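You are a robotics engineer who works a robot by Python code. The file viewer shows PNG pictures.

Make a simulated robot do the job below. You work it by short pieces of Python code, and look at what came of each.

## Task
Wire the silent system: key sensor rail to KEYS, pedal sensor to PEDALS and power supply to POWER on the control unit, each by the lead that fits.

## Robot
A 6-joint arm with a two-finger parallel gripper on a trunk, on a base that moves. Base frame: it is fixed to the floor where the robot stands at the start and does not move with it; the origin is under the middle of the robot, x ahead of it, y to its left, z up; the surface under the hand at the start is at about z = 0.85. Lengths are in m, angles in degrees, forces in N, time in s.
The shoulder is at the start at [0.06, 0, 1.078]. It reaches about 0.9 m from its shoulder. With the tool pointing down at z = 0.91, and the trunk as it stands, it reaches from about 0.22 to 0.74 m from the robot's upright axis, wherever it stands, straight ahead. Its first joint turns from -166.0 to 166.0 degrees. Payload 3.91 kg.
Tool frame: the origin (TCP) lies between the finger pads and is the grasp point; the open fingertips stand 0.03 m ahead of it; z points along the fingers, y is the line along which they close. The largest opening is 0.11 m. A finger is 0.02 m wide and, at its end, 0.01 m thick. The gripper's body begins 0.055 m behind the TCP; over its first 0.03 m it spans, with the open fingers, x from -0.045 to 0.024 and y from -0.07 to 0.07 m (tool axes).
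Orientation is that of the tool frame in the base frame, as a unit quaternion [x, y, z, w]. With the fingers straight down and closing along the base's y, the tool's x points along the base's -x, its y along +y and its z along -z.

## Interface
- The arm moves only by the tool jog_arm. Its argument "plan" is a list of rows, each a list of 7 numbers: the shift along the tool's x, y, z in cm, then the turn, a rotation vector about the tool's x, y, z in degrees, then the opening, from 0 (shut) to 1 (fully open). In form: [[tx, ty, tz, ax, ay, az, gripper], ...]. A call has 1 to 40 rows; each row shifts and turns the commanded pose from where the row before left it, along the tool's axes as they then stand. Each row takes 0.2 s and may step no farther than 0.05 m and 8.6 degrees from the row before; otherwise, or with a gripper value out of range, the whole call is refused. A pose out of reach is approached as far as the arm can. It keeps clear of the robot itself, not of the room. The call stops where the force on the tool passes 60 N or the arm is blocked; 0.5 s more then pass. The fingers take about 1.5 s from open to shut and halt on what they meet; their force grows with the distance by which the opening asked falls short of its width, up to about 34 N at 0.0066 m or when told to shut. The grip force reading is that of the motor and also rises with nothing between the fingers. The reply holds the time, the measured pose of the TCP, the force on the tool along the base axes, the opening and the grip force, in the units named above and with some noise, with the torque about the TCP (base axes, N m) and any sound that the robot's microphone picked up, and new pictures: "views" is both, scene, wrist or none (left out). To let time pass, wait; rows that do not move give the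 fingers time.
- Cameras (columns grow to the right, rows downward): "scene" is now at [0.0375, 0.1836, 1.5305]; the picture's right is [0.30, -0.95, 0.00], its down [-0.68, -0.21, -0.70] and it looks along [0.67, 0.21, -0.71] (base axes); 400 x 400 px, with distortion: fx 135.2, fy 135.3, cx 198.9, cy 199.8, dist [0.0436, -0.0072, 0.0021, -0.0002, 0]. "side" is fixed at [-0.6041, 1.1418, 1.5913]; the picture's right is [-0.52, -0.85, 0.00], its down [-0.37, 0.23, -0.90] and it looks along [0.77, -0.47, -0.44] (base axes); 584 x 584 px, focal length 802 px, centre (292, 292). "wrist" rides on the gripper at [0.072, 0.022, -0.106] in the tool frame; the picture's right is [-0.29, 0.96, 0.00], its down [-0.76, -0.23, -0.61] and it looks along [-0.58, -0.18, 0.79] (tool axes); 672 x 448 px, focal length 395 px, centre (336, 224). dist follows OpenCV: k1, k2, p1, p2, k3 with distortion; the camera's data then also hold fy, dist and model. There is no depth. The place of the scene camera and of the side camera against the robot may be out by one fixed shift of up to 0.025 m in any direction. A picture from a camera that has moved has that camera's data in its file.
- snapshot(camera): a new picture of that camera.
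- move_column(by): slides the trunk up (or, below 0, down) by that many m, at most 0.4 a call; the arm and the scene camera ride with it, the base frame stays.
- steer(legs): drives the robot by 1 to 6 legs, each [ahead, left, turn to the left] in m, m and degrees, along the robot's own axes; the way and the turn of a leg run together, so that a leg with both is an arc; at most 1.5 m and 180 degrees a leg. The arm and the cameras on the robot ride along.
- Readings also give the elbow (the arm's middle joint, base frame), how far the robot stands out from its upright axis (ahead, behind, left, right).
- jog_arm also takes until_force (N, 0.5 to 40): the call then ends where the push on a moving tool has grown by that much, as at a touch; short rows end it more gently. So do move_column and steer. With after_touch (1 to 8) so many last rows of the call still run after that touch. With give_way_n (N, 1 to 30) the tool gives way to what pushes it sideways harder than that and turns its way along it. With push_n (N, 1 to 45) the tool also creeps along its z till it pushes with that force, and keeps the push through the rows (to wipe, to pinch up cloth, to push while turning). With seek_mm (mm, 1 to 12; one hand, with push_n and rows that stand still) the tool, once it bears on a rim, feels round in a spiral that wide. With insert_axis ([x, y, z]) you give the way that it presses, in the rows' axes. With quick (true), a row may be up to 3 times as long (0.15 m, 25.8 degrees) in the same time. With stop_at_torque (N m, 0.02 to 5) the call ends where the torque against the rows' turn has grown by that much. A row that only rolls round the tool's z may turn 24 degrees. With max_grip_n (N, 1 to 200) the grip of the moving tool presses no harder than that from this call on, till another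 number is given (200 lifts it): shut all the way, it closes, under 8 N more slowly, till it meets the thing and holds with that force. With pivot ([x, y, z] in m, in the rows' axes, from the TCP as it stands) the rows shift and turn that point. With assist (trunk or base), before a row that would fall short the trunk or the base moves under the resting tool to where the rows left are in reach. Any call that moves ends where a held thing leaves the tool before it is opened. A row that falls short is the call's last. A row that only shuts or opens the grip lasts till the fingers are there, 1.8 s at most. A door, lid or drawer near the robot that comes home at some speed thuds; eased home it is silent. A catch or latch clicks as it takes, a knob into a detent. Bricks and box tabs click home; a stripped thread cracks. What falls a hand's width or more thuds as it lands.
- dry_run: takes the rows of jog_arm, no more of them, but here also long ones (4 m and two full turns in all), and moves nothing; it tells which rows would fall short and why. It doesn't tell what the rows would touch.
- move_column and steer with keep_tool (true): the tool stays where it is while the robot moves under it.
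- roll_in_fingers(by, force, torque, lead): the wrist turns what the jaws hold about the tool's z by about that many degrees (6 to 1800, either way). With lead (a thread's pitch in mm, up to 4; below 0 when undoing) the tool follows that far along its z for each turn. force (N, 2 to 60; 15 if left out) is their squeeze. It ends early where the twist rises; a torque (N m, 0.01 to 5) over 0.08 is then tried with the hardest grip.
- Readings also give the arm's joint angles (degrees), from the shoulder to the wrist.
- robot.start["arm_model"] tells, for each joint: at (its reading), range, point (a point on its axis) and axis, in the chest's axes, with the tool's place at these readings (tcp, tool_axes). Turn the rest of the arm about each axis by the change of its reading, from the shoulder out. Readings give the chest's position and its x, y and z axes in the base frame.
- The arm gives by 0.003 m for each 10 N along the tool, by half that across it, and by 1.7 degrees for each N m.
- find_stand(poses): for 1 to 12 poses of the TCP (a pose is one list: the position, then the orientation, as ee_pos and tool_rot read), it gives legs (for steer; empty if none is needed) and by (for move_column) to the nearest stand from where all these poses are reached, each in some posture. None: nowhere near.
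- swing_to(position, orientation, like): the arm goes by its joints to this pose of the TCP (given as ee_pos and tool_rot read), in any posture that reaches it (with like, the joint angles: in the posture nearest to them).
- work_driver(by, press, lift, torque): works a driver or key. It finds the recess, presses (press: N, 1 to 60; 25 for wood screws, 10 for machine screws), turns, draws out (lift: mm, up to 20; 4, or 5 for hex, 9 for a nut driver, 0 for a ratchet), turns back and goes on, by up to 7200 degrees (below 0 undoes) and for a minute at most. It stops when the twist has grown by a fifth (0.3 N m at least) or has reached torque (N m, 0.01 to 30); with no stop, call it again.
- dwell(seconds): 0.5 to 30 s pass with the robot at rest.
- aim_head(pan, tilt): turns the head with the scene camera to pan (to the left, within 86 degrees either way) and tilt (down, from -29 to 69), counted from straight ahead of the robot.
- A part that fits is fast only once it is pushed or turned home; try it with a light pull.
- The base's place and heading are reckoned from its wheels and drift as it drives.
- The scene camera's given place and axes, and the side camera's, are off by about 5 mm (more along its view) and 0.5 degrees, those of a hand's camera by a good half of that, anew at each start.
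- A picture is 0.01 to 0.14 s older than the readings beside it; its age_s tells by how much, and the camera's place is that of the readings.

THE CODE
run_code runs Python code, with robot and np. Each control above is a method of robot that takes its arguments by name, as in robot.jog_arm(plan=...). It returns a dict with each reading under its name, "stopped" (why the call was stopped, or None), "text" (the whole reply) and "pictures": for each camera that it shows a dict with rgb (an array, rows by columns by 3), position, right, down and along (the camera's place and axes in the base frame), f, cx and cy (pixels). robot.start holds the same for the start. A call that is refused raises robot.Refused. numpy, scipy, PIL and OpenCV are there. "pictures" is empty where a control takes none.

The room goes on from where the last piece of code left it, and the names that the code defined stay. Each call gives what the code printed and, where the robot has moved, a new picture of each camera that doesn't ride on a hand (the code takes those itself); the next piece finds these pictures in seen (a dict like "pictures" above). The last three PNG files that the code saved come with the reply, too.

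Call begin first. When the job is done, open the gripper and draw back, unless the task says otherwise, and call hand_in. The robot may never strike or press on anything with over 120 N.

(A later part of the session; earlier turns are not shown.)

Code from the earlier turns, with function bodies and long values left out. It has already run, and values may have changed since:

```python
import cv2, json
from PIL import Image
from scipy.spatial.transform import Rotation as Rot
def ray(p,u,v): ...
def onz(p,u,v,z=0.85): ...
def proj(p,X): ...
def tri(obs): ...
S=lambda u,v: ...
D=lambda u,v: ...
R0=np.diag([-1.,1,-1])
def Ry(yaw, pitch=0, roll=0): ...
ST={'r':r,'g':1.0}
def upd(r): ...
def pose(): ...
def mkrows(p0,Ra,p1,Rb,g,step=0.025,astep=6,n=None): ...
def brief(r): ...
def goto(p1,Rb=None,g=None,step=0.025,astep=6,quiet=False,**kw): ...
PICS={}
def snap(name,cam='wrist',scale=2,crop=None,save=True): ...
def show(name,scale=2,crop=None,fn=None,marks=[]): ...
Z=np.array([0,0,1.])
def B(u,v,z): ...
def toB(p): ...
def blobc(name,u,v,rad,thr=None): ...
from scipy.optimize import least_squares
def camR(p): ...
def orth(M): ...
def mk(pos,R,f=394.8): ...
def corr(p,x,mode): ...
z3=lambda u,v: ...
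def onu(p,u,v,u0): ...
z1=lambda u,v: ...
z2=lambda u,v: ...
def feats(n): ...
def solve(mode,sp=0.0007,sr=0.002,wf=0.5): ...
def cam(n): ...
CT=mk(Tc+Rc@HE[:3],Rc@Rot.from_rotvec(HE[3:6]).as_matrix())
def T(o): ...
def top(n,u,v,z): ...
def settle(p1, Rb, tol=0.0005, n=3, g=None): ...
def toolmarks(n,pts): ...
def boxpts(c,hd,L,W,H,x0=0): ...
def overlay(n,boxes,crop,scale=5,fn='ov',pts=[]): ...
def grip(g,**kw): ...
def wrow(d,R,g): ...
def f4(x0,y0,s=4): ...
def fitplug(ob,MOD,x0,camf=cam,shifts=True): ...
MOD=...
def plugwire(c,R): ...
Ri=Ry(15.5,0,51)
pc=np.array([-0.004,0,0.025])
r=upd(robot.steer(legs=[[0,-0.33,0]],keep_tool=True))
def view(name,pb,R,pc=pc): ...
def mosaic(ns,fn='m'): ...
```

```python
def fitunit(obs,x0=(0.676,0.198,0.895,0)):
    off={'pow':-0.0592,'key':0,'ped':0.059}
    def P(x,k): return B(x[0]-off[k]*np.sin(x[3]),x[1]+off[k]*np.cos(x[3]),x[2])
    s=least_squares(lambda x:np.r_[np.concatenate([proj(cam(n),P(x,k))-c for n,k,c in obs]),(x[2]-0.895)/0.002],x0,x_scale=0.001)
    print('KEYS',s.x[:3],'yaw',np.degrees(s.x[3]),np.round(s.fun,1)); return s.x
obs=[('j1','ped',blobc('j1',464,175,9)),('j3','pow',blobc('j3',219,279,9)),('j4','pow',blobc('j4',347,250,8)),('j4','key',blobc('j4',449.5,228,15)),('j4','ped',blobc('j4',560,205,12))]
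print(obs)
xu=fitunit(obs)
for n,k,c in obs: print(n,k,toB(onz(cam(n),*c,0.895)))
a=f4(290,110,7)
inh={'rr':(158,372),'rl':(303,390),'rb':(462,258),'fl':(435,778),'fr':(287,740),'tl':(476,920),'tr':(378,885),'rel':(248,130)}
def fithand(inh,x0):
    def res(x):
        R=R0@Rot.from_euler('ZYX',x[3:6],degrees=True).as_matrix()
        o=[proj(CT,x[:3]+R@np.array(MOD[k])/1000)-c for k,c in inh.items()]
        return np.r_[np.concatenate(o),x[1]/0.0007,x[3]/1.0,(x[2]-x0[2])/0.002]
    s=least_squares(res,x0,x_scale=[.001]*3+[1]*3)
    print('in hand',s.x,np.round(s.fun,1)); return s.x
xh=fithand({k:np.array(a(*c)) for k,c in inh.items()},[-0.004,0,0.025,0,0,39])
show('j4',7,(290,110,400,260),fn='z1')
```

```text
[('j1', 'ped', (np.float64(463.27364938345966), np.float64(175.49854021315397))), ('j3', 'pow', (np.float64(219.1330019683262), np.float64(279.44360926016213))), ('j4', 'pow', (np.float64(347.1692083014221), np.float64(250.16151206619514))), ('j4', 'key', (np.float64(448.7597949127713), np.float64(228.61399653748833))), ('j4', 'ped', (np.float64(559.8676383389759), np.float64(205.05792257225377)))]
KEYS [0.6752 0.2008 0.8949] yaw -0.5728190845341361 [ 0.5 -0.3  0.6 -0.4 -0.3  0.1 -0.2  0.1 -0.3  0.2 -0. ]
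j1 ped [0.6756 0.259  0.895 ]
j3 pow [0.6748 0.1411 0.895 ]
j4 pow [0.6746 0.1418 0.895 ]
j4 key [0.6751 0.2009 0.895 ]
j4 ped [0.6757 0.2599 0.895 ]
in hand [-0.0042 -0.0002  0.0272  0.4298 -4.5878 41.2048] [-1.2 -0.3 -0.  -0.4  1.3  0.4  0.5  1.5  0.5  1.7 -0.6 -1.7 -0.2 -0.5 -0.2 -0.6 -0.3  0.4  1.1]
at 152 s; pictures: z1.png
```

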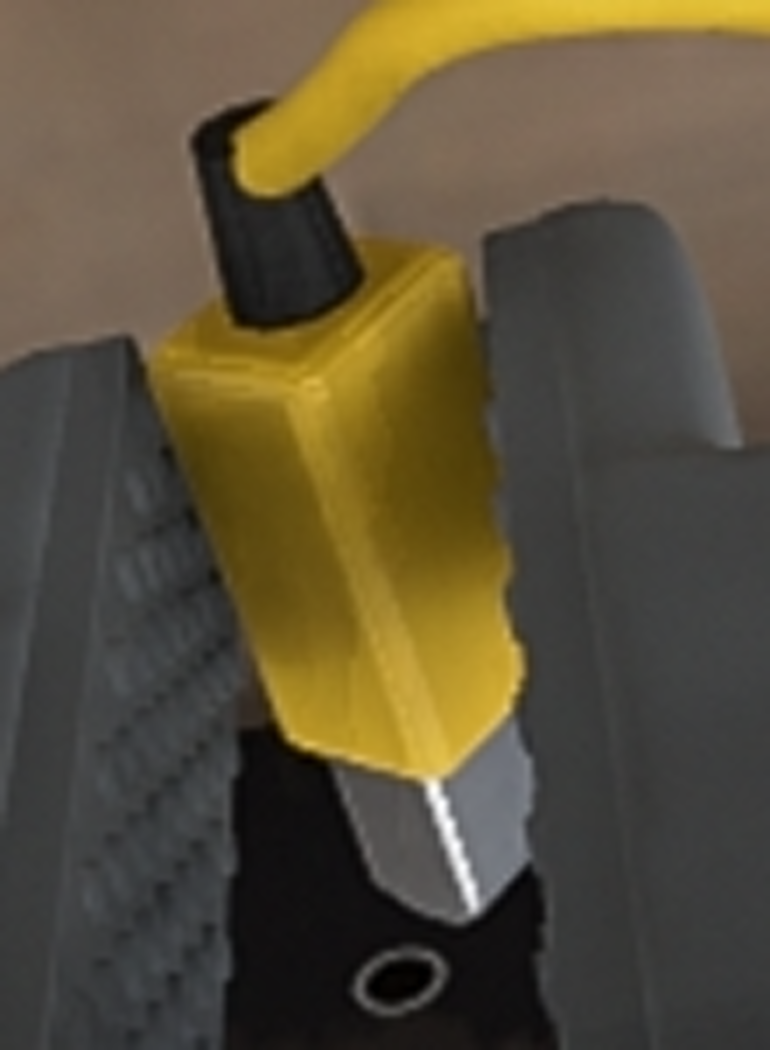

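```python
KEYS=B(*xu[:3]); HD=15.0
N_=np.array([np.cos(np.radians(HD)),np.sin(np.radians(HD)),0]); L_=np.array([-N_[1],N_[0],0])
Ri=Ry(HD,-1,49.5)
tip=np.array([-0.0293,0,0.0253])
goto(B(0.605,0.20,0.93)-Ri@pc,Ri,step=0.012,quiet=True)
goto(KEYS-0.025*N_-Ri@tip,Ri,step=0.008,quiet=True)
goto(KEYS-0.008*N_-Ri@tip,Ri,step=0.004,until_force=4)
settle(KEYS-0.008*N_-Ri@tip,Ri,tol=0.0007,n=2)
snap('i2',save=False)
def rect(c,w,h): return [c+L_*j*w/2+Z*k*h/2 for i in (0,0) for j in(-1,1) for k in(-1,1)]
def tipproj(n,tip,S):
    p=PICS[n]; P,R=p['pose']; 
    # tool pose implied by the camera's own pose
    c=cam(n); Rt=camR(c)@camR(CT).T; Pt=c['position']-Rt@CT['position']
    X=Pt+Rt@tip; d=X-S
    print('tip rel socket (along,left,up) mm: cam-based',np.round(1000*np.array([d@N_,d@L_,d[2]]),1),' ee-based',np.round(1000*np.array([(P+R@tip-S)@N_,(P+R@tip-S)@L_,(P+R@tip-S)[2]]),1))
    return X
X=tipproj('i2',tip,KEYS)
overlay('i2',[rect(KEYS,.0142,.010)],(290,110,480,290),5,'ov',pts=[X,KEYS+0.059*L_])
snap('s7','side',scale=7,crop=(270,230,400,350))
```

```text
t 157.4 p [0.5654 0.3448 0.9131] yaw/roll/pitch [15.1 49.3 -0.9] F [0.0, -0.5, -0.1] T [0.03, -0.03, 0.01] w 0.0184 gf 19.0 stop None
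   > joints allow a turn about the tool's z of: [200.0, -140.0]
at [0.6392 0.1809 0.9114] err mm [ 1.  -0.6 -0.3] ang [ 0.2  -0.03 -0.56] F [0.1, -0.3, -1.0] w 0.0184
tip rel socket (along,left,up) mm: cam-based [-6.7 -1.9  0.6]  ee-based [-6.8 -0.8 -0.2]
at 160 s; pictures: scene, side, ov.png, s7.png
```

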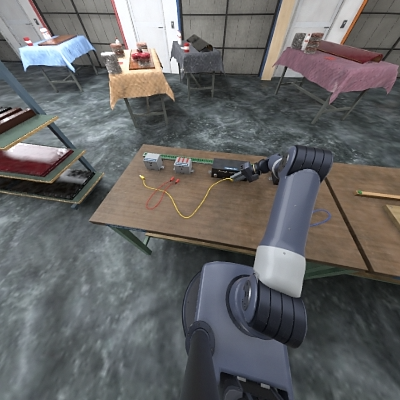

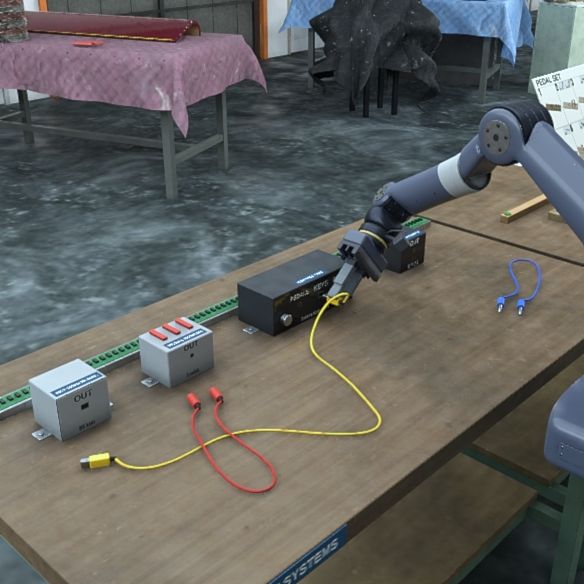

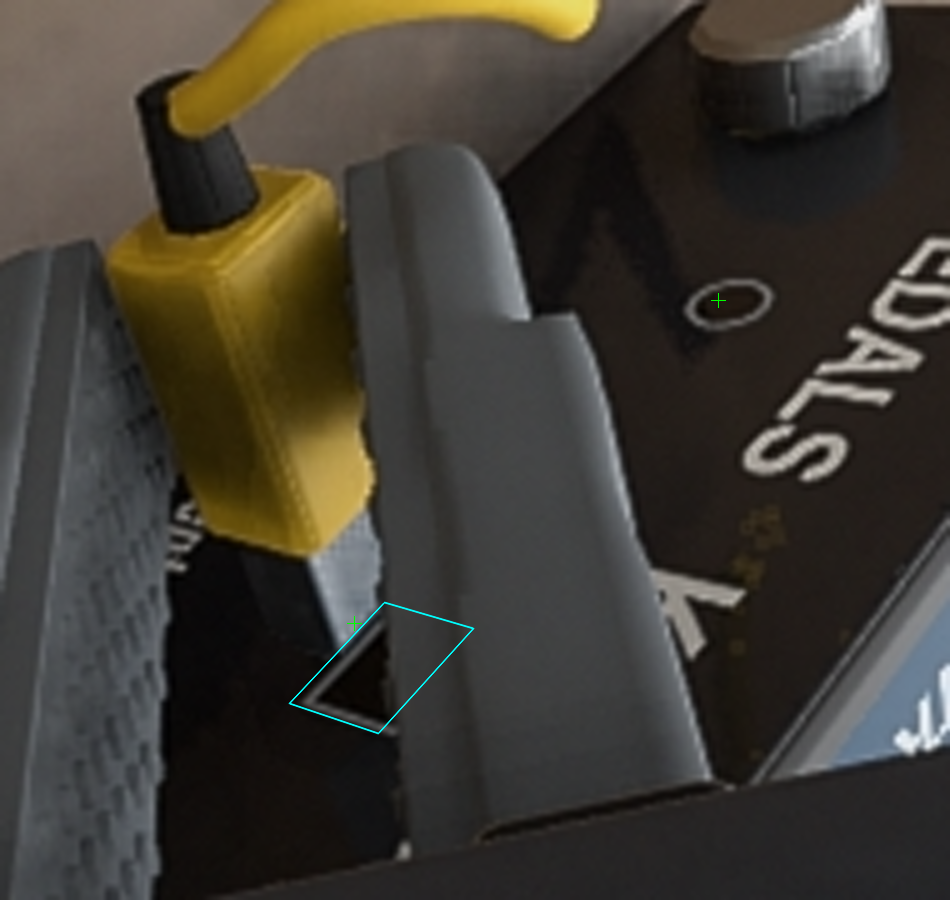

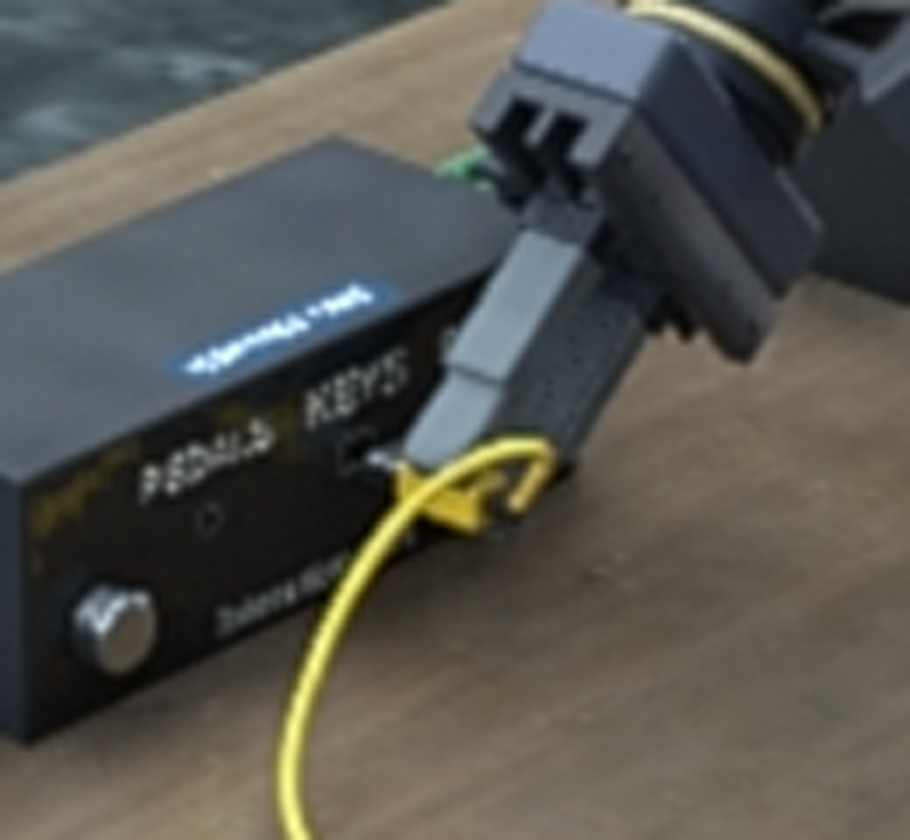

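```python
def creep(d,total,step=0.001,force=4,**kw):
    P,R=pose(); n=int(round(total/step))
    r=upd(robot.jog_arm(plan=[wrow(d*step,R,ST['g'])]*n,until_force=force,**kw)); 
    st=r['stopped']; print('stopped:',st and st[:60]); 
    r=upd(robot.dwell(seconds=0.6)); brief(r); return r
def nudge(d):
    P,R=pose(); r=upd(robot.jog_arm(plan=[wrow(d,R,ST['g']),wrow(0*d,R,ST['g'])])); return r
nudge(0.0012*L_+0.0005*Z)
creep(N_,0.011)
snap('i3',save=False)
X=tipproj('i3',tip,KEYS)
overlay('i3',[rect(KEYS,.0142,.010)],(290,110,480,290),5,'ov',pts=[X,KEYS+0.059*L_])
```

```text
stopped: stopped in row 11: the force on the tool changed by as much 
t 164.1 p [0.5761 0.3478 0.9117] yaw/roll/pitch [14.6 49.8 -0.8] F [-0.6, 0.7, 2.9] T [0.05, -0.06, 0.02] w 0.0183 gf 18.6 stop None
   > mean force: [-0.55, 0.06, 1.62]
tip rel socket (along,left,up) mm: cam-based [ 2.8 -0.2  0.8]  ee-based [ 2.1 -0.4  0.2]
at 164 s; pictures: scene, side, ov.png
```

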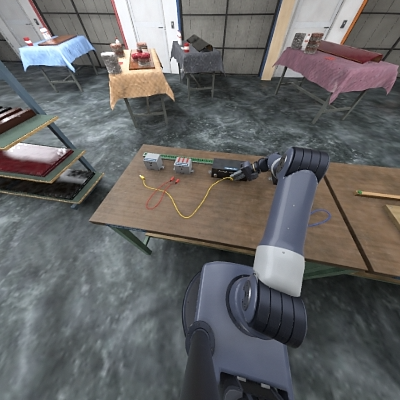

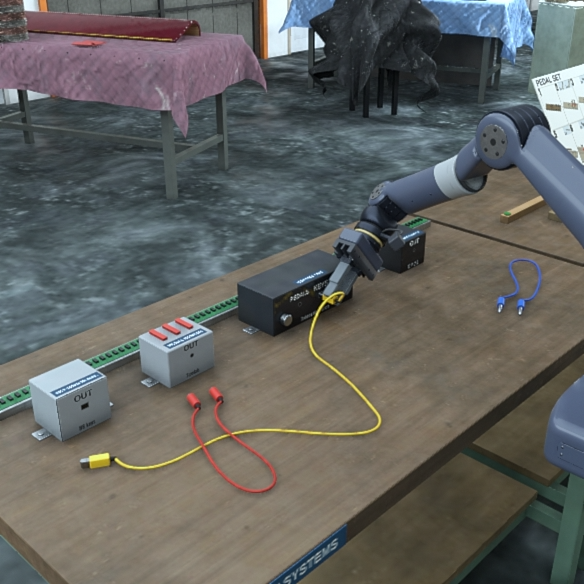

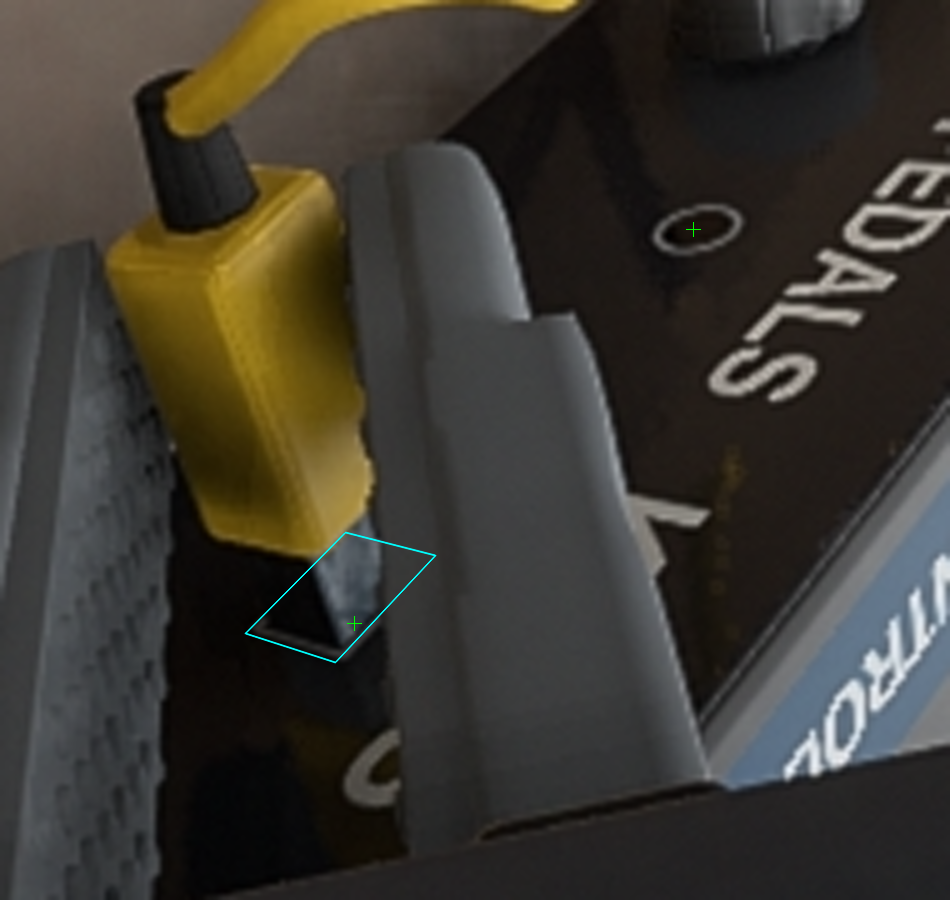

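```python
nudge(0.0004*Z)
creep(N_,0.005,step=0.0005,force=8)
snap('i4',save=False)
X=tipproj('i4',tip,KEYS)
overlay('i4',[rect(KEYS,.0142,.010)],(290,110,480,290),5,'ov',pts=[X,KEYS+0.059*L_])
snap('s7','side',scale=7,crop=(270,230,400,350))
```

```text
stopped: stopped in row 10: the force on the tool changed by as much 
t 167.7 p [0.579  0.3505 0.9103] yaw/roll/pitch [14.3 49.7 -1.1] F [-0.5, 0.1, -1.2] T [0.13, -0.01, -0.25] w 0.0183 gf 18.8 stop None
   > mean force: [0.35, 0.2, -0.81]
tip rel socket (along,left,up) mm: cam-based [5.8 0.8 0.5]  ee-based [ 5.6  1.4 -1.4]
at 168 s; pictures: scene, side, ov.png, s7.png
```

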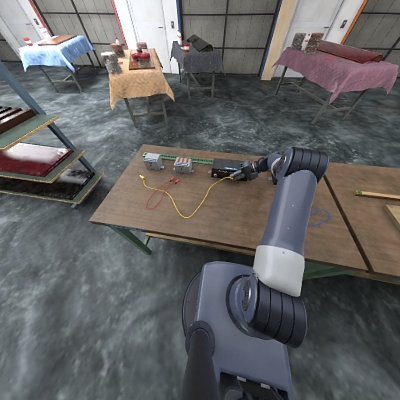

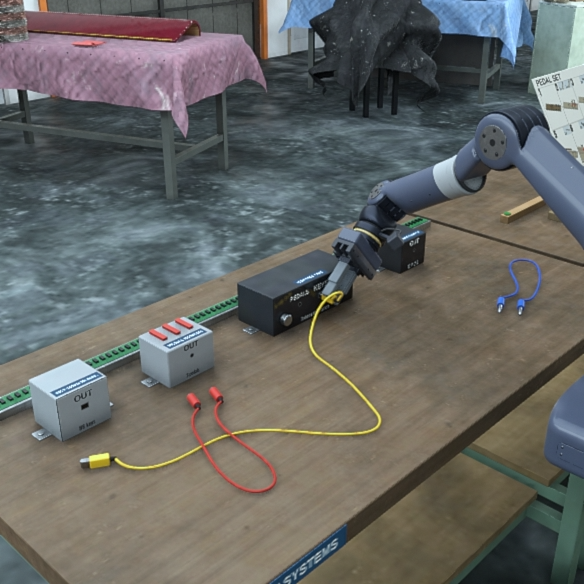

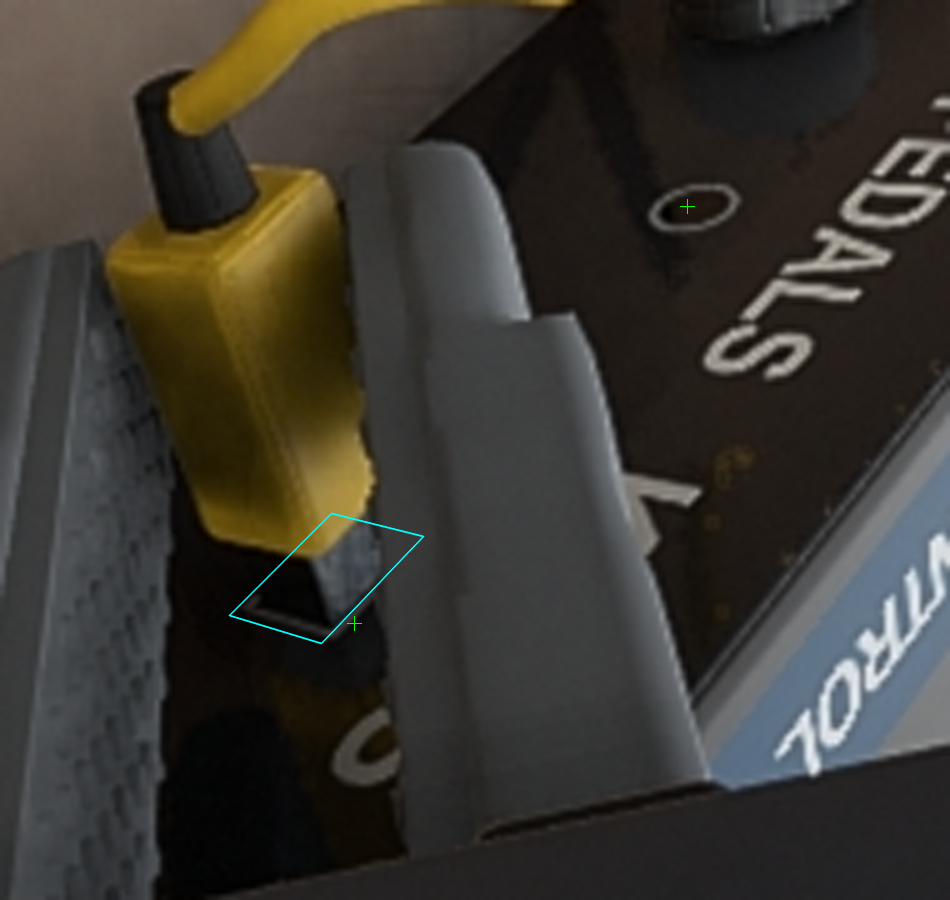

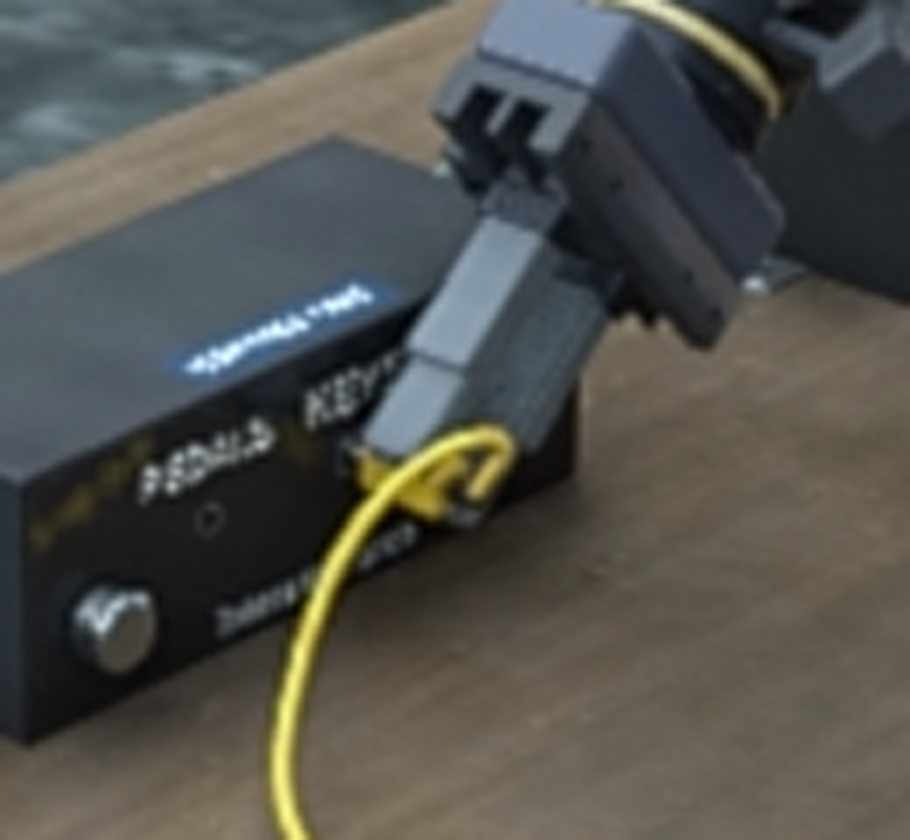

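```python
r=grip(0.0225/0.11)
nudge(-0.001*N_)
snap('i5',scale=5,crop=(290,110,480,290))
P,R=pose(); ax=P+R@np.array([0,0,0.0262])
print(toB(ax),toB(KEYS))
```

```text
t 168.9 p [0.5786 0.3505 0.9101] yaw/roll/pitch [14.5 49.7 -1.1] F [0.3, -0.3, 0.5] T [0.0, 0.02, 0.0] w 0.0217 gf 0.0 stop None
   > mean force: [-0.81, -0.54, -0.45]
   > joints allow a turn about the tool's z of: [200.0, -140.0]
[0.65   0.2025 0.8949] [0.6752 0.2008 0.8949]
at 170 s; pictures: scene, side, i5.png
```

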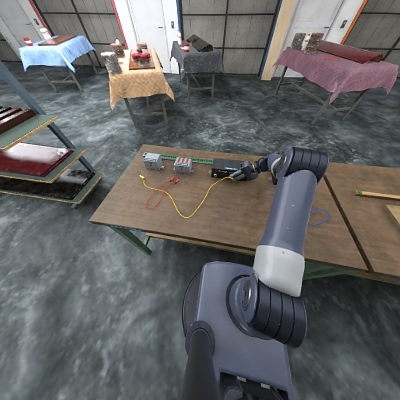

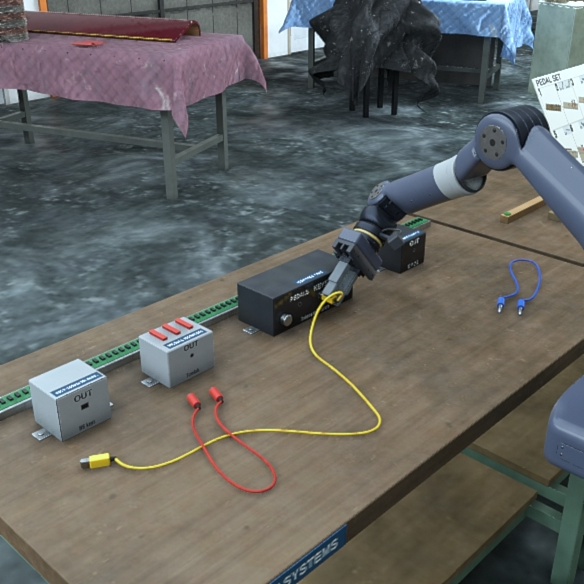

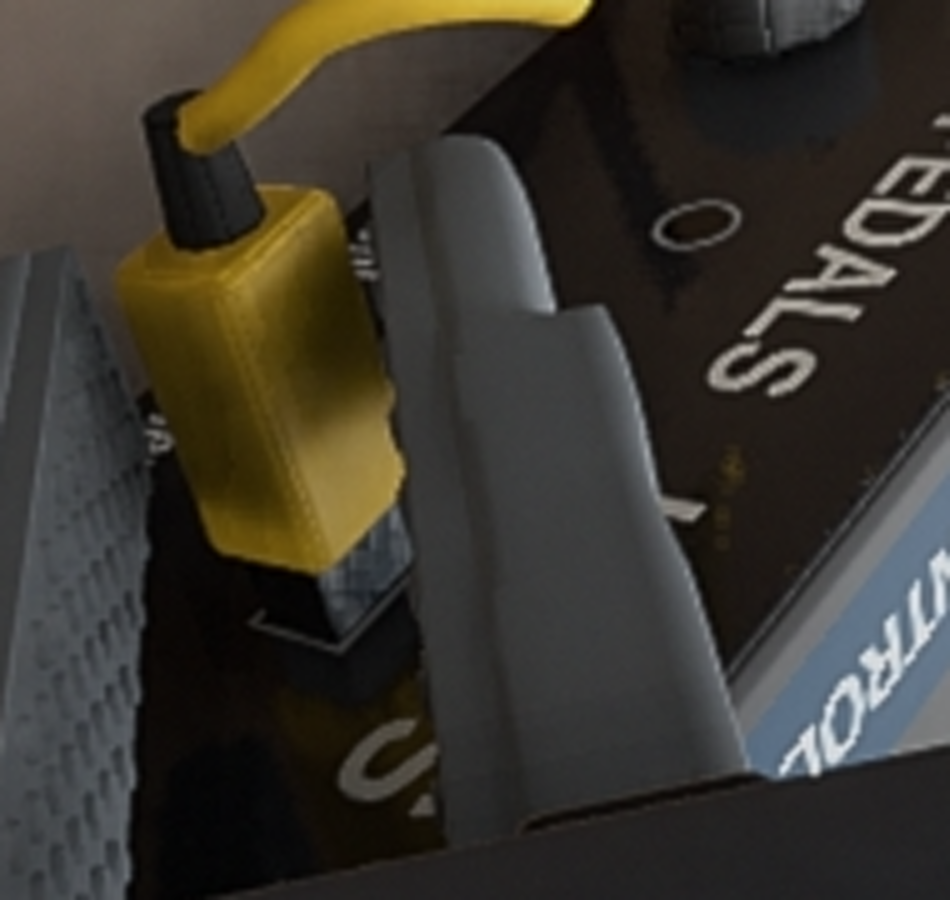

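```python
def arc(axp,pt,Rs,g):
    # rows that keep tool point pt at world point axp through orientations Rs
    P,R=pose(); rows=[]
    for Rn in Rs:
        Pn=axp-Rn@pt; rows+=mkrows(P,R,Pn,Rn,g,n=1); P,R=Pn,Rn
    ST['g']=g
    r=upd(robot.jog_arm(plan=rows,until_force=5)); brief(r); return r
grip(0.028/0.11)
axp=KEYS-0.026*N_
arc(axp,np.array([0,0,0.025]),[Ry(HD,0,a) for a in np.linspace(46,0,13)],0.028/0.11)
Ru=Ry(HD)
settle(KEYS-0.024*N_-Ru@np.array([0,0,0.021]),Ru,tol=0.0007,n=2)
snap('i6',scale=5,crop=(260,110,450,290))
```

```text
t 170.5 p [0.5778 0.3495 0.912 ] yaw/roll/pitch [14.2 49.7 -1.3] F [-0.3, -0.2, 0.9] T [-0.03, 0.03, 0.03] w 0.028 gf 0.0 stop None
   > mean force: [0.04, -0.02, 0.06]
   > joints allow a turn about the tool's z of: [200.0, -140.0]
t 173.5 p [0.5713 0.3674 0.9197] yaw/roll/pitch [15.3 -0.1  0.1] F [0.5, 0.0, 1.0] T [0.0, -0.02, -0.02] w 0.028 gf 0.1 stop None
   > joints allow a turn about the tool's z of: [160.0, -180.0]
at [0.6505 0.2026 0.9157] err mm [-0.7  1.6 -0.2] ang [ 0.01 -0.11 -0.18] F [0.2, 0.8, 0.4] w 0.028
at 176 s; pictures: scene, side, i6.png
```

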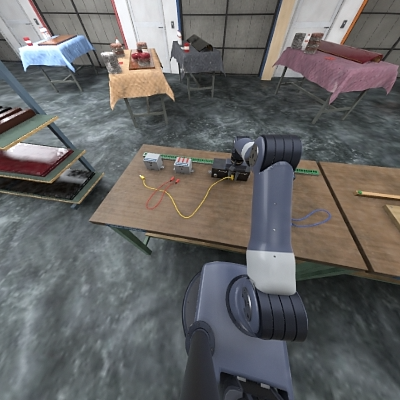

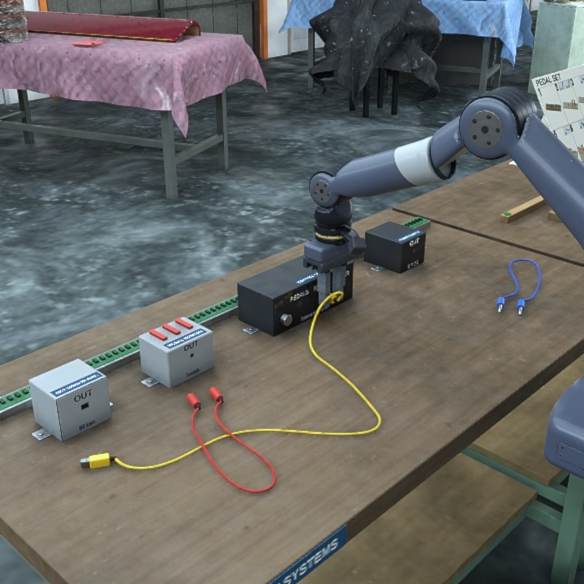

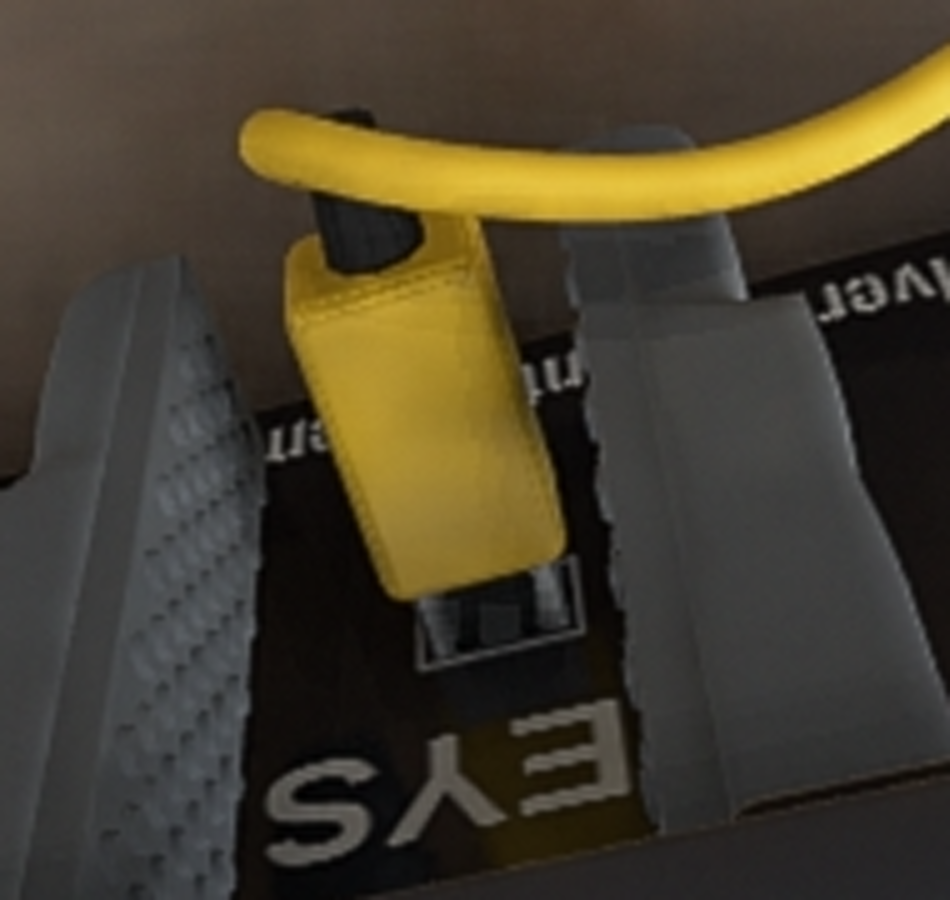

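```python
def intool(u,v,z):
    o,d=ray(CT,u,v); return o+d*(z-o[2])/d[2]
a=f4(260,110,5)
Pc=np.array([intool(*a(*c),0.015) for c in [(288,325),(492,280),(392,600),(568,555)]]);print(Pc*1000)
dy=Pc[:,1].mean(); print(dy)
if abs(dy)>0.0004: nudge(dy*L_)
grip(0.0,max_grip_n=30)
r=upd(robot.dwell(seconds=0.6));brief(r)
P0=pose()[0]
creep(N_,0.010,step=0.0005,force=18)
print('moved',(pose()[0]-P0)@N_)
snap('i7',scale=5,crop=(260,110,450,290))
```

```text
[[  9.1825  -6.0686  15.    ]
 [  8.5188   8.4846  15.    ]
 [-16.354   -6.0968  15.    ]
 [-16.0272   7.9587  15.    ]]
0.001069485156558917
t 178.2 p [0.5727 0.3695 0.9165] yaw/roll/pitch [15.3 -0.2 -0.1] F [0.7, -1.1, 0.8] T [0.0, 0.0, 0.0] w 0.014 gf 26.5 stop None
   > mean force: [0.25, -0.4, -0.03]
   > joints allow a turn about the tool's z of: [160.0, -180.0]
t 178.8 p [0.5727 0.3695 0.9165] yaw/roll/pitch [15.3 -0.2 -0.1] F [0.4, -1.8, 0.5] T [0.0, 0.03, -0.03] w 0.014 gf 26.0 stop None
   > mean force: [0.51, -1.35, 0.38]
stopped: None
t 183.6 p [0.5797 0.3705 0.9151] yaw/roll/pitch [15.2 -0.3 -0.7] F [-8.3, -3.8, 1.9] T [-0.12, 0.13, -0.03] w 0.014 gf 25.6 stop None
   > mean force: [-8.64, -3.89, 0.61]
moved 0.0070202998291260055
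at 184 s; pictures: scene, side, i7.png
```

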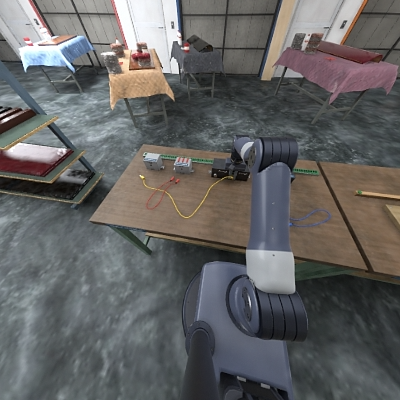

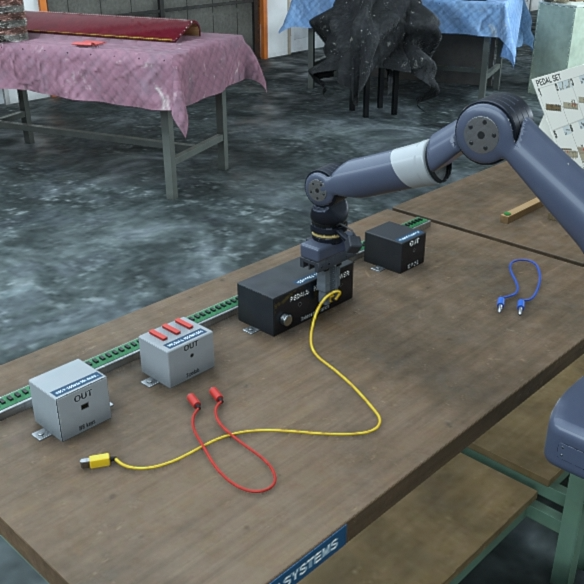

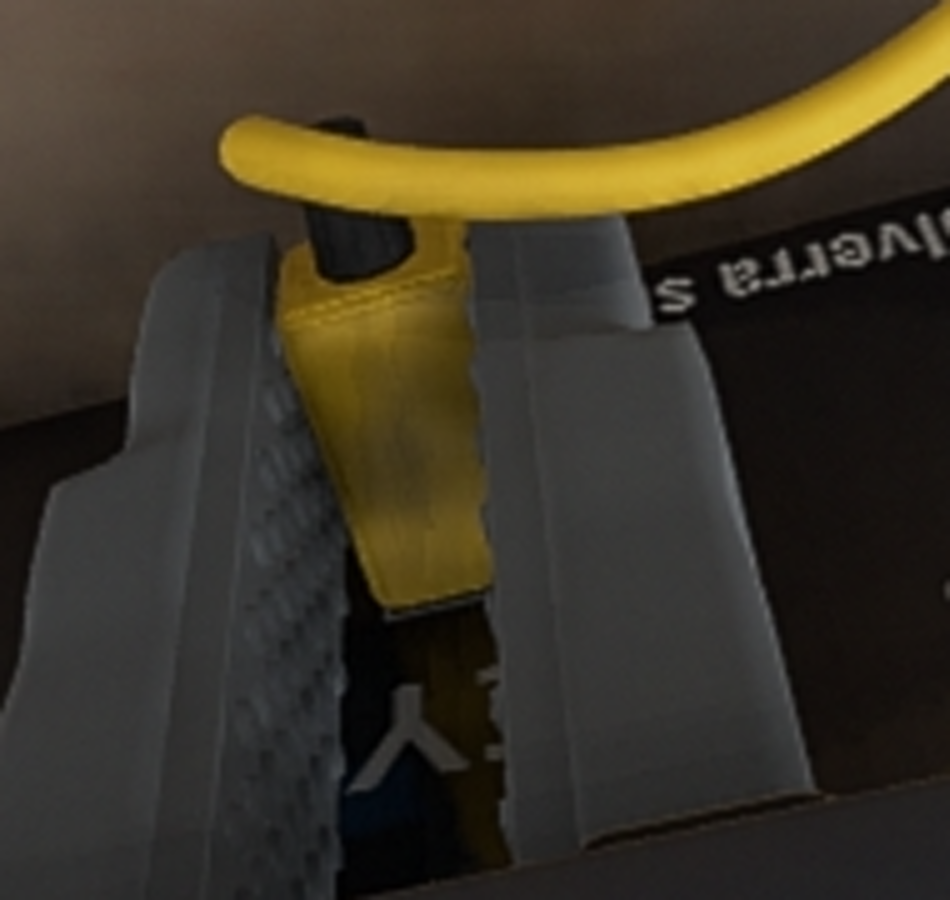

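```python
def extra(r):
    for l in r['text'].split('\n'):
        k=l.split(':')[0]
        if k not in ('time_s','ee_pos','tool_rot','wrist_force','wrist_torque','grip_width','grasp_force','joint angles','elbow','trunk travel left (down, up)','robot x, y, heading','stands out','chest position','chest axes','head pan, tilt','mean force') and not l.startswith('joints allow'): print('   >',l)
def meanF(r):
    for l in r['text'].split('\n'):
        if l.startswith('mean force'): return np.array(json.loads(l.split(':')[1]))
    return np.array(r['wrist_force'])
def pushlog(step,n,fmax,P0,d=None):
    d=N_ if d is None else d
    for i in range(n):
        P,R=pose()
        r=upd(robot.jog_arm(plan=[wrow(d*step,R,ST['g'])]+[wrow(0*d,R,ST['g'])]*4)); extra(r)
        F=meanF(r); D_=pose()[0]-P0
        print('pos mm',np.round(1000*np.array([D_@N_,D_@L_,D_[2]]),1),'F',np.round([F@N_,F@L_,F[2]],1),'w',r['grip_width'])
        if abs(F@N_)>fmax or r['stopped']: break
pushlog(0.0008,10,21,P0)
snap('i8',scale=5,crop=(260,110,450,290))
```

```text
pos mm [ 8.3 -2.  -0.7] F [-9.1 -1.5  1.6] w 0.014
pos mm [ 8.8 -2.  -0.7] F [-10.4  -0.8   1.2] w 0.014
pos mm [ 7.8 -1.  -0.1] F [-13.1  -1.3   1.3] w 0.014
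pos mm [ 7.8 -1.  -0.2] F [-13.   -1.3   1.1] w 0.014
pos mm [ 7.8 -0.9 -0.1] F [-15.5  -1.4   1.8] w 0.014
pos mm [ 7.9 -1.   0. ] F [-18.   -0.2   1.5] w 0.014
pos mm [ 8.  -0.9  0. ] F [-19.9  -1.3   1.7] w 0.014
pos mm [ 8.  -0.9  0. ] F [-20.3  -0.9   1.2] w 0.014
pos mm [ 8.  -0.9  0.1] F [-22.7  -0.6   1.9] w 0.014
at 194 s; pictures: scene, side, i8.png
```

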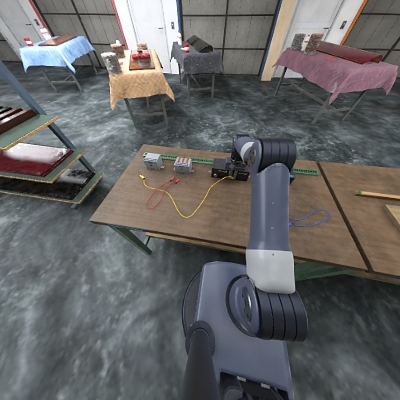

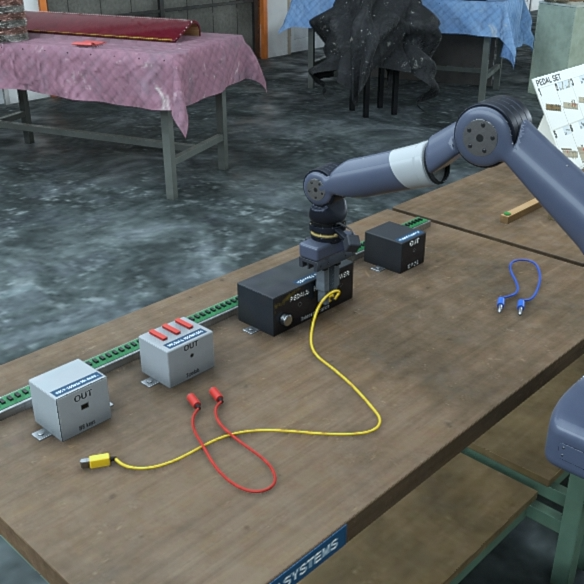

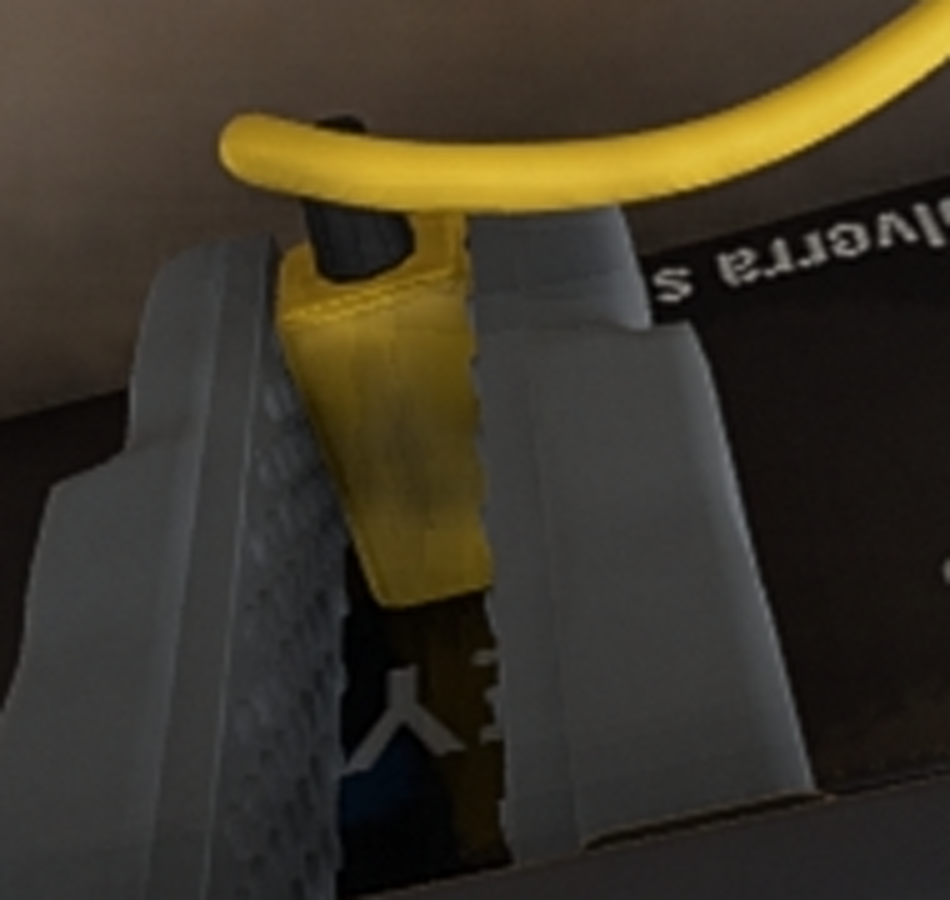

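```python
def relax(target=0.0,P0=None,tol=1.5,n=6):
    # bring the axial force to target (N, + = plug pulled)
    for i in range(n):
        r=upd(robot.dwell(seconds=0.6)); F=meanF(r)@N_
        if abs(F-target)<tol: break
        nudge(N_*float(np.clip((F-target)*0.00028,-0.004,0.004)))
    D_=pose()[0]-P0
    print('axial F',round(F,1),'pos',np.round(1000*np.array([D_@N_,D_@L_,D_[2]]),1))
relax(0,P0); relax(3.5,P0,tol=1); snap('i9',scale=5,crop=(260,110,450,290))
relax(-14,P0,tol=2); relax(-1,P0)
grip(0.026/0.11)
snap('i10',scale=5,crop=(260,110,450,290))
```

```text
axial F -0.0 pos [ 7.5 -0.9 -0.5]
axial F 3.1 pos [ 7.4 -0.9 -0.5]
axial F -12.3 pos [ 7.7 -0.9 -0.2]
axial F -1.9 pos [ 7.6 -0.9 -0.4]
t 208.7 p [0.5812 0.3716 0.9163] yaw/roll/pitch [15.2 -0.1  0.2] F [0.4, -0.4, -0.4] T [0.01, 0.0, -0.01] w 0.0259 gf 0.1 stop None
   > mean force: [-0.71, -1.02, 0.04]
   > joints allow a turn about the tool's z of: [160.0, -180.0]
at 209 s; pictures: scene, side, i9.png, i10.png
```

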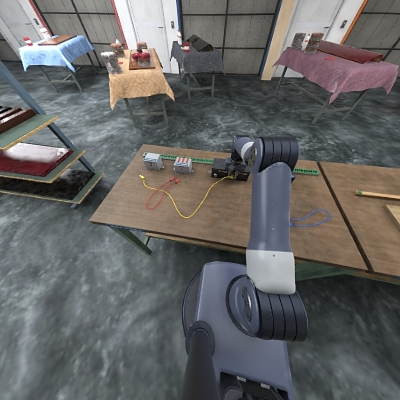

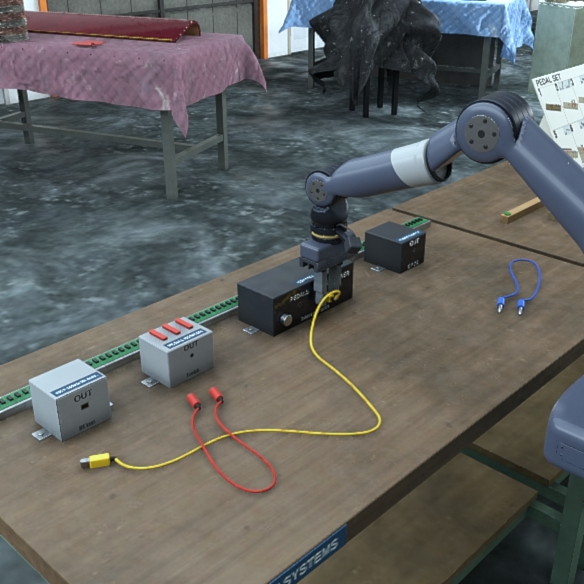

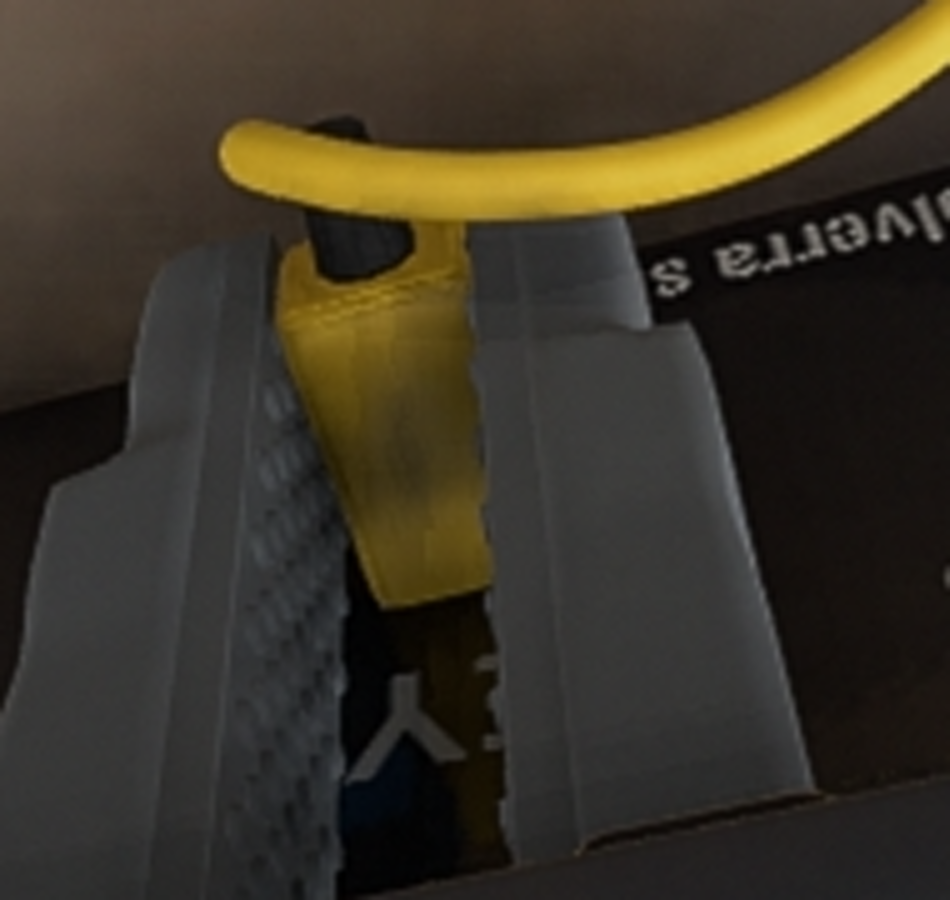

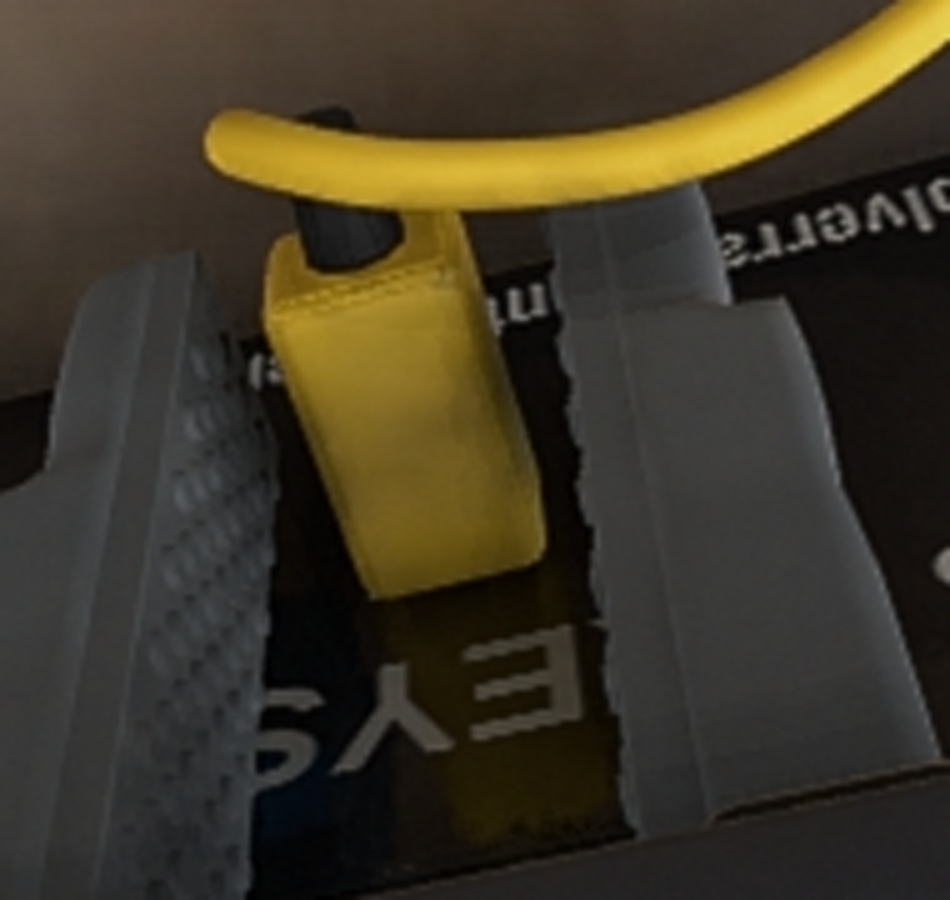

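```python
goto(pose()[0]+0.07*Z,step=0.01,until_force=5)
goto(B(0.56,0.20,1.02),Ry(15.5),quiet=True)
r=upd(robot.steer(legs=[[0,0.49,0]])); print(r['robot x, y, heading'],r['stopped']); print(toB(pose()[0]))
goto(B(0.58,0.70,1.0),Ry(15.5),g=1.0,quiet=True); upd(robot.dwell(seconds=0.6)); snap('k3',save=False)
goto(B(0.60,0.76,0.97),Ry(15.5),quiet=True); upd(robot.dwell(seconds=0.6)); snap('k4',save=False)
goto(B(0.58,0.57,0.99),Ry(15.5),quiet=True); upd(robot.dwell(seconds=0.6)); snap('k5',save=False)
show('k3');show('k4');show('k5')
```

```text
t 212.1 p [0.5798 0.3714 0.986 ] yaw/roll/pitch [15.2 -0.1  0.1] F [-0.2, -0.5, 0.4] T [-0.04, -0.02, -0.03] w 0.0259 gf 0.1 stop None
   > joints allow a turn about the tool's z of: [160.0, -180.0]
[-0.1719, 0.5916, 15.2] None
[0.5638 0.6877 1.0208]
at 224 s; pictures: scene, side, k3.png, k4.png, k5.png
```

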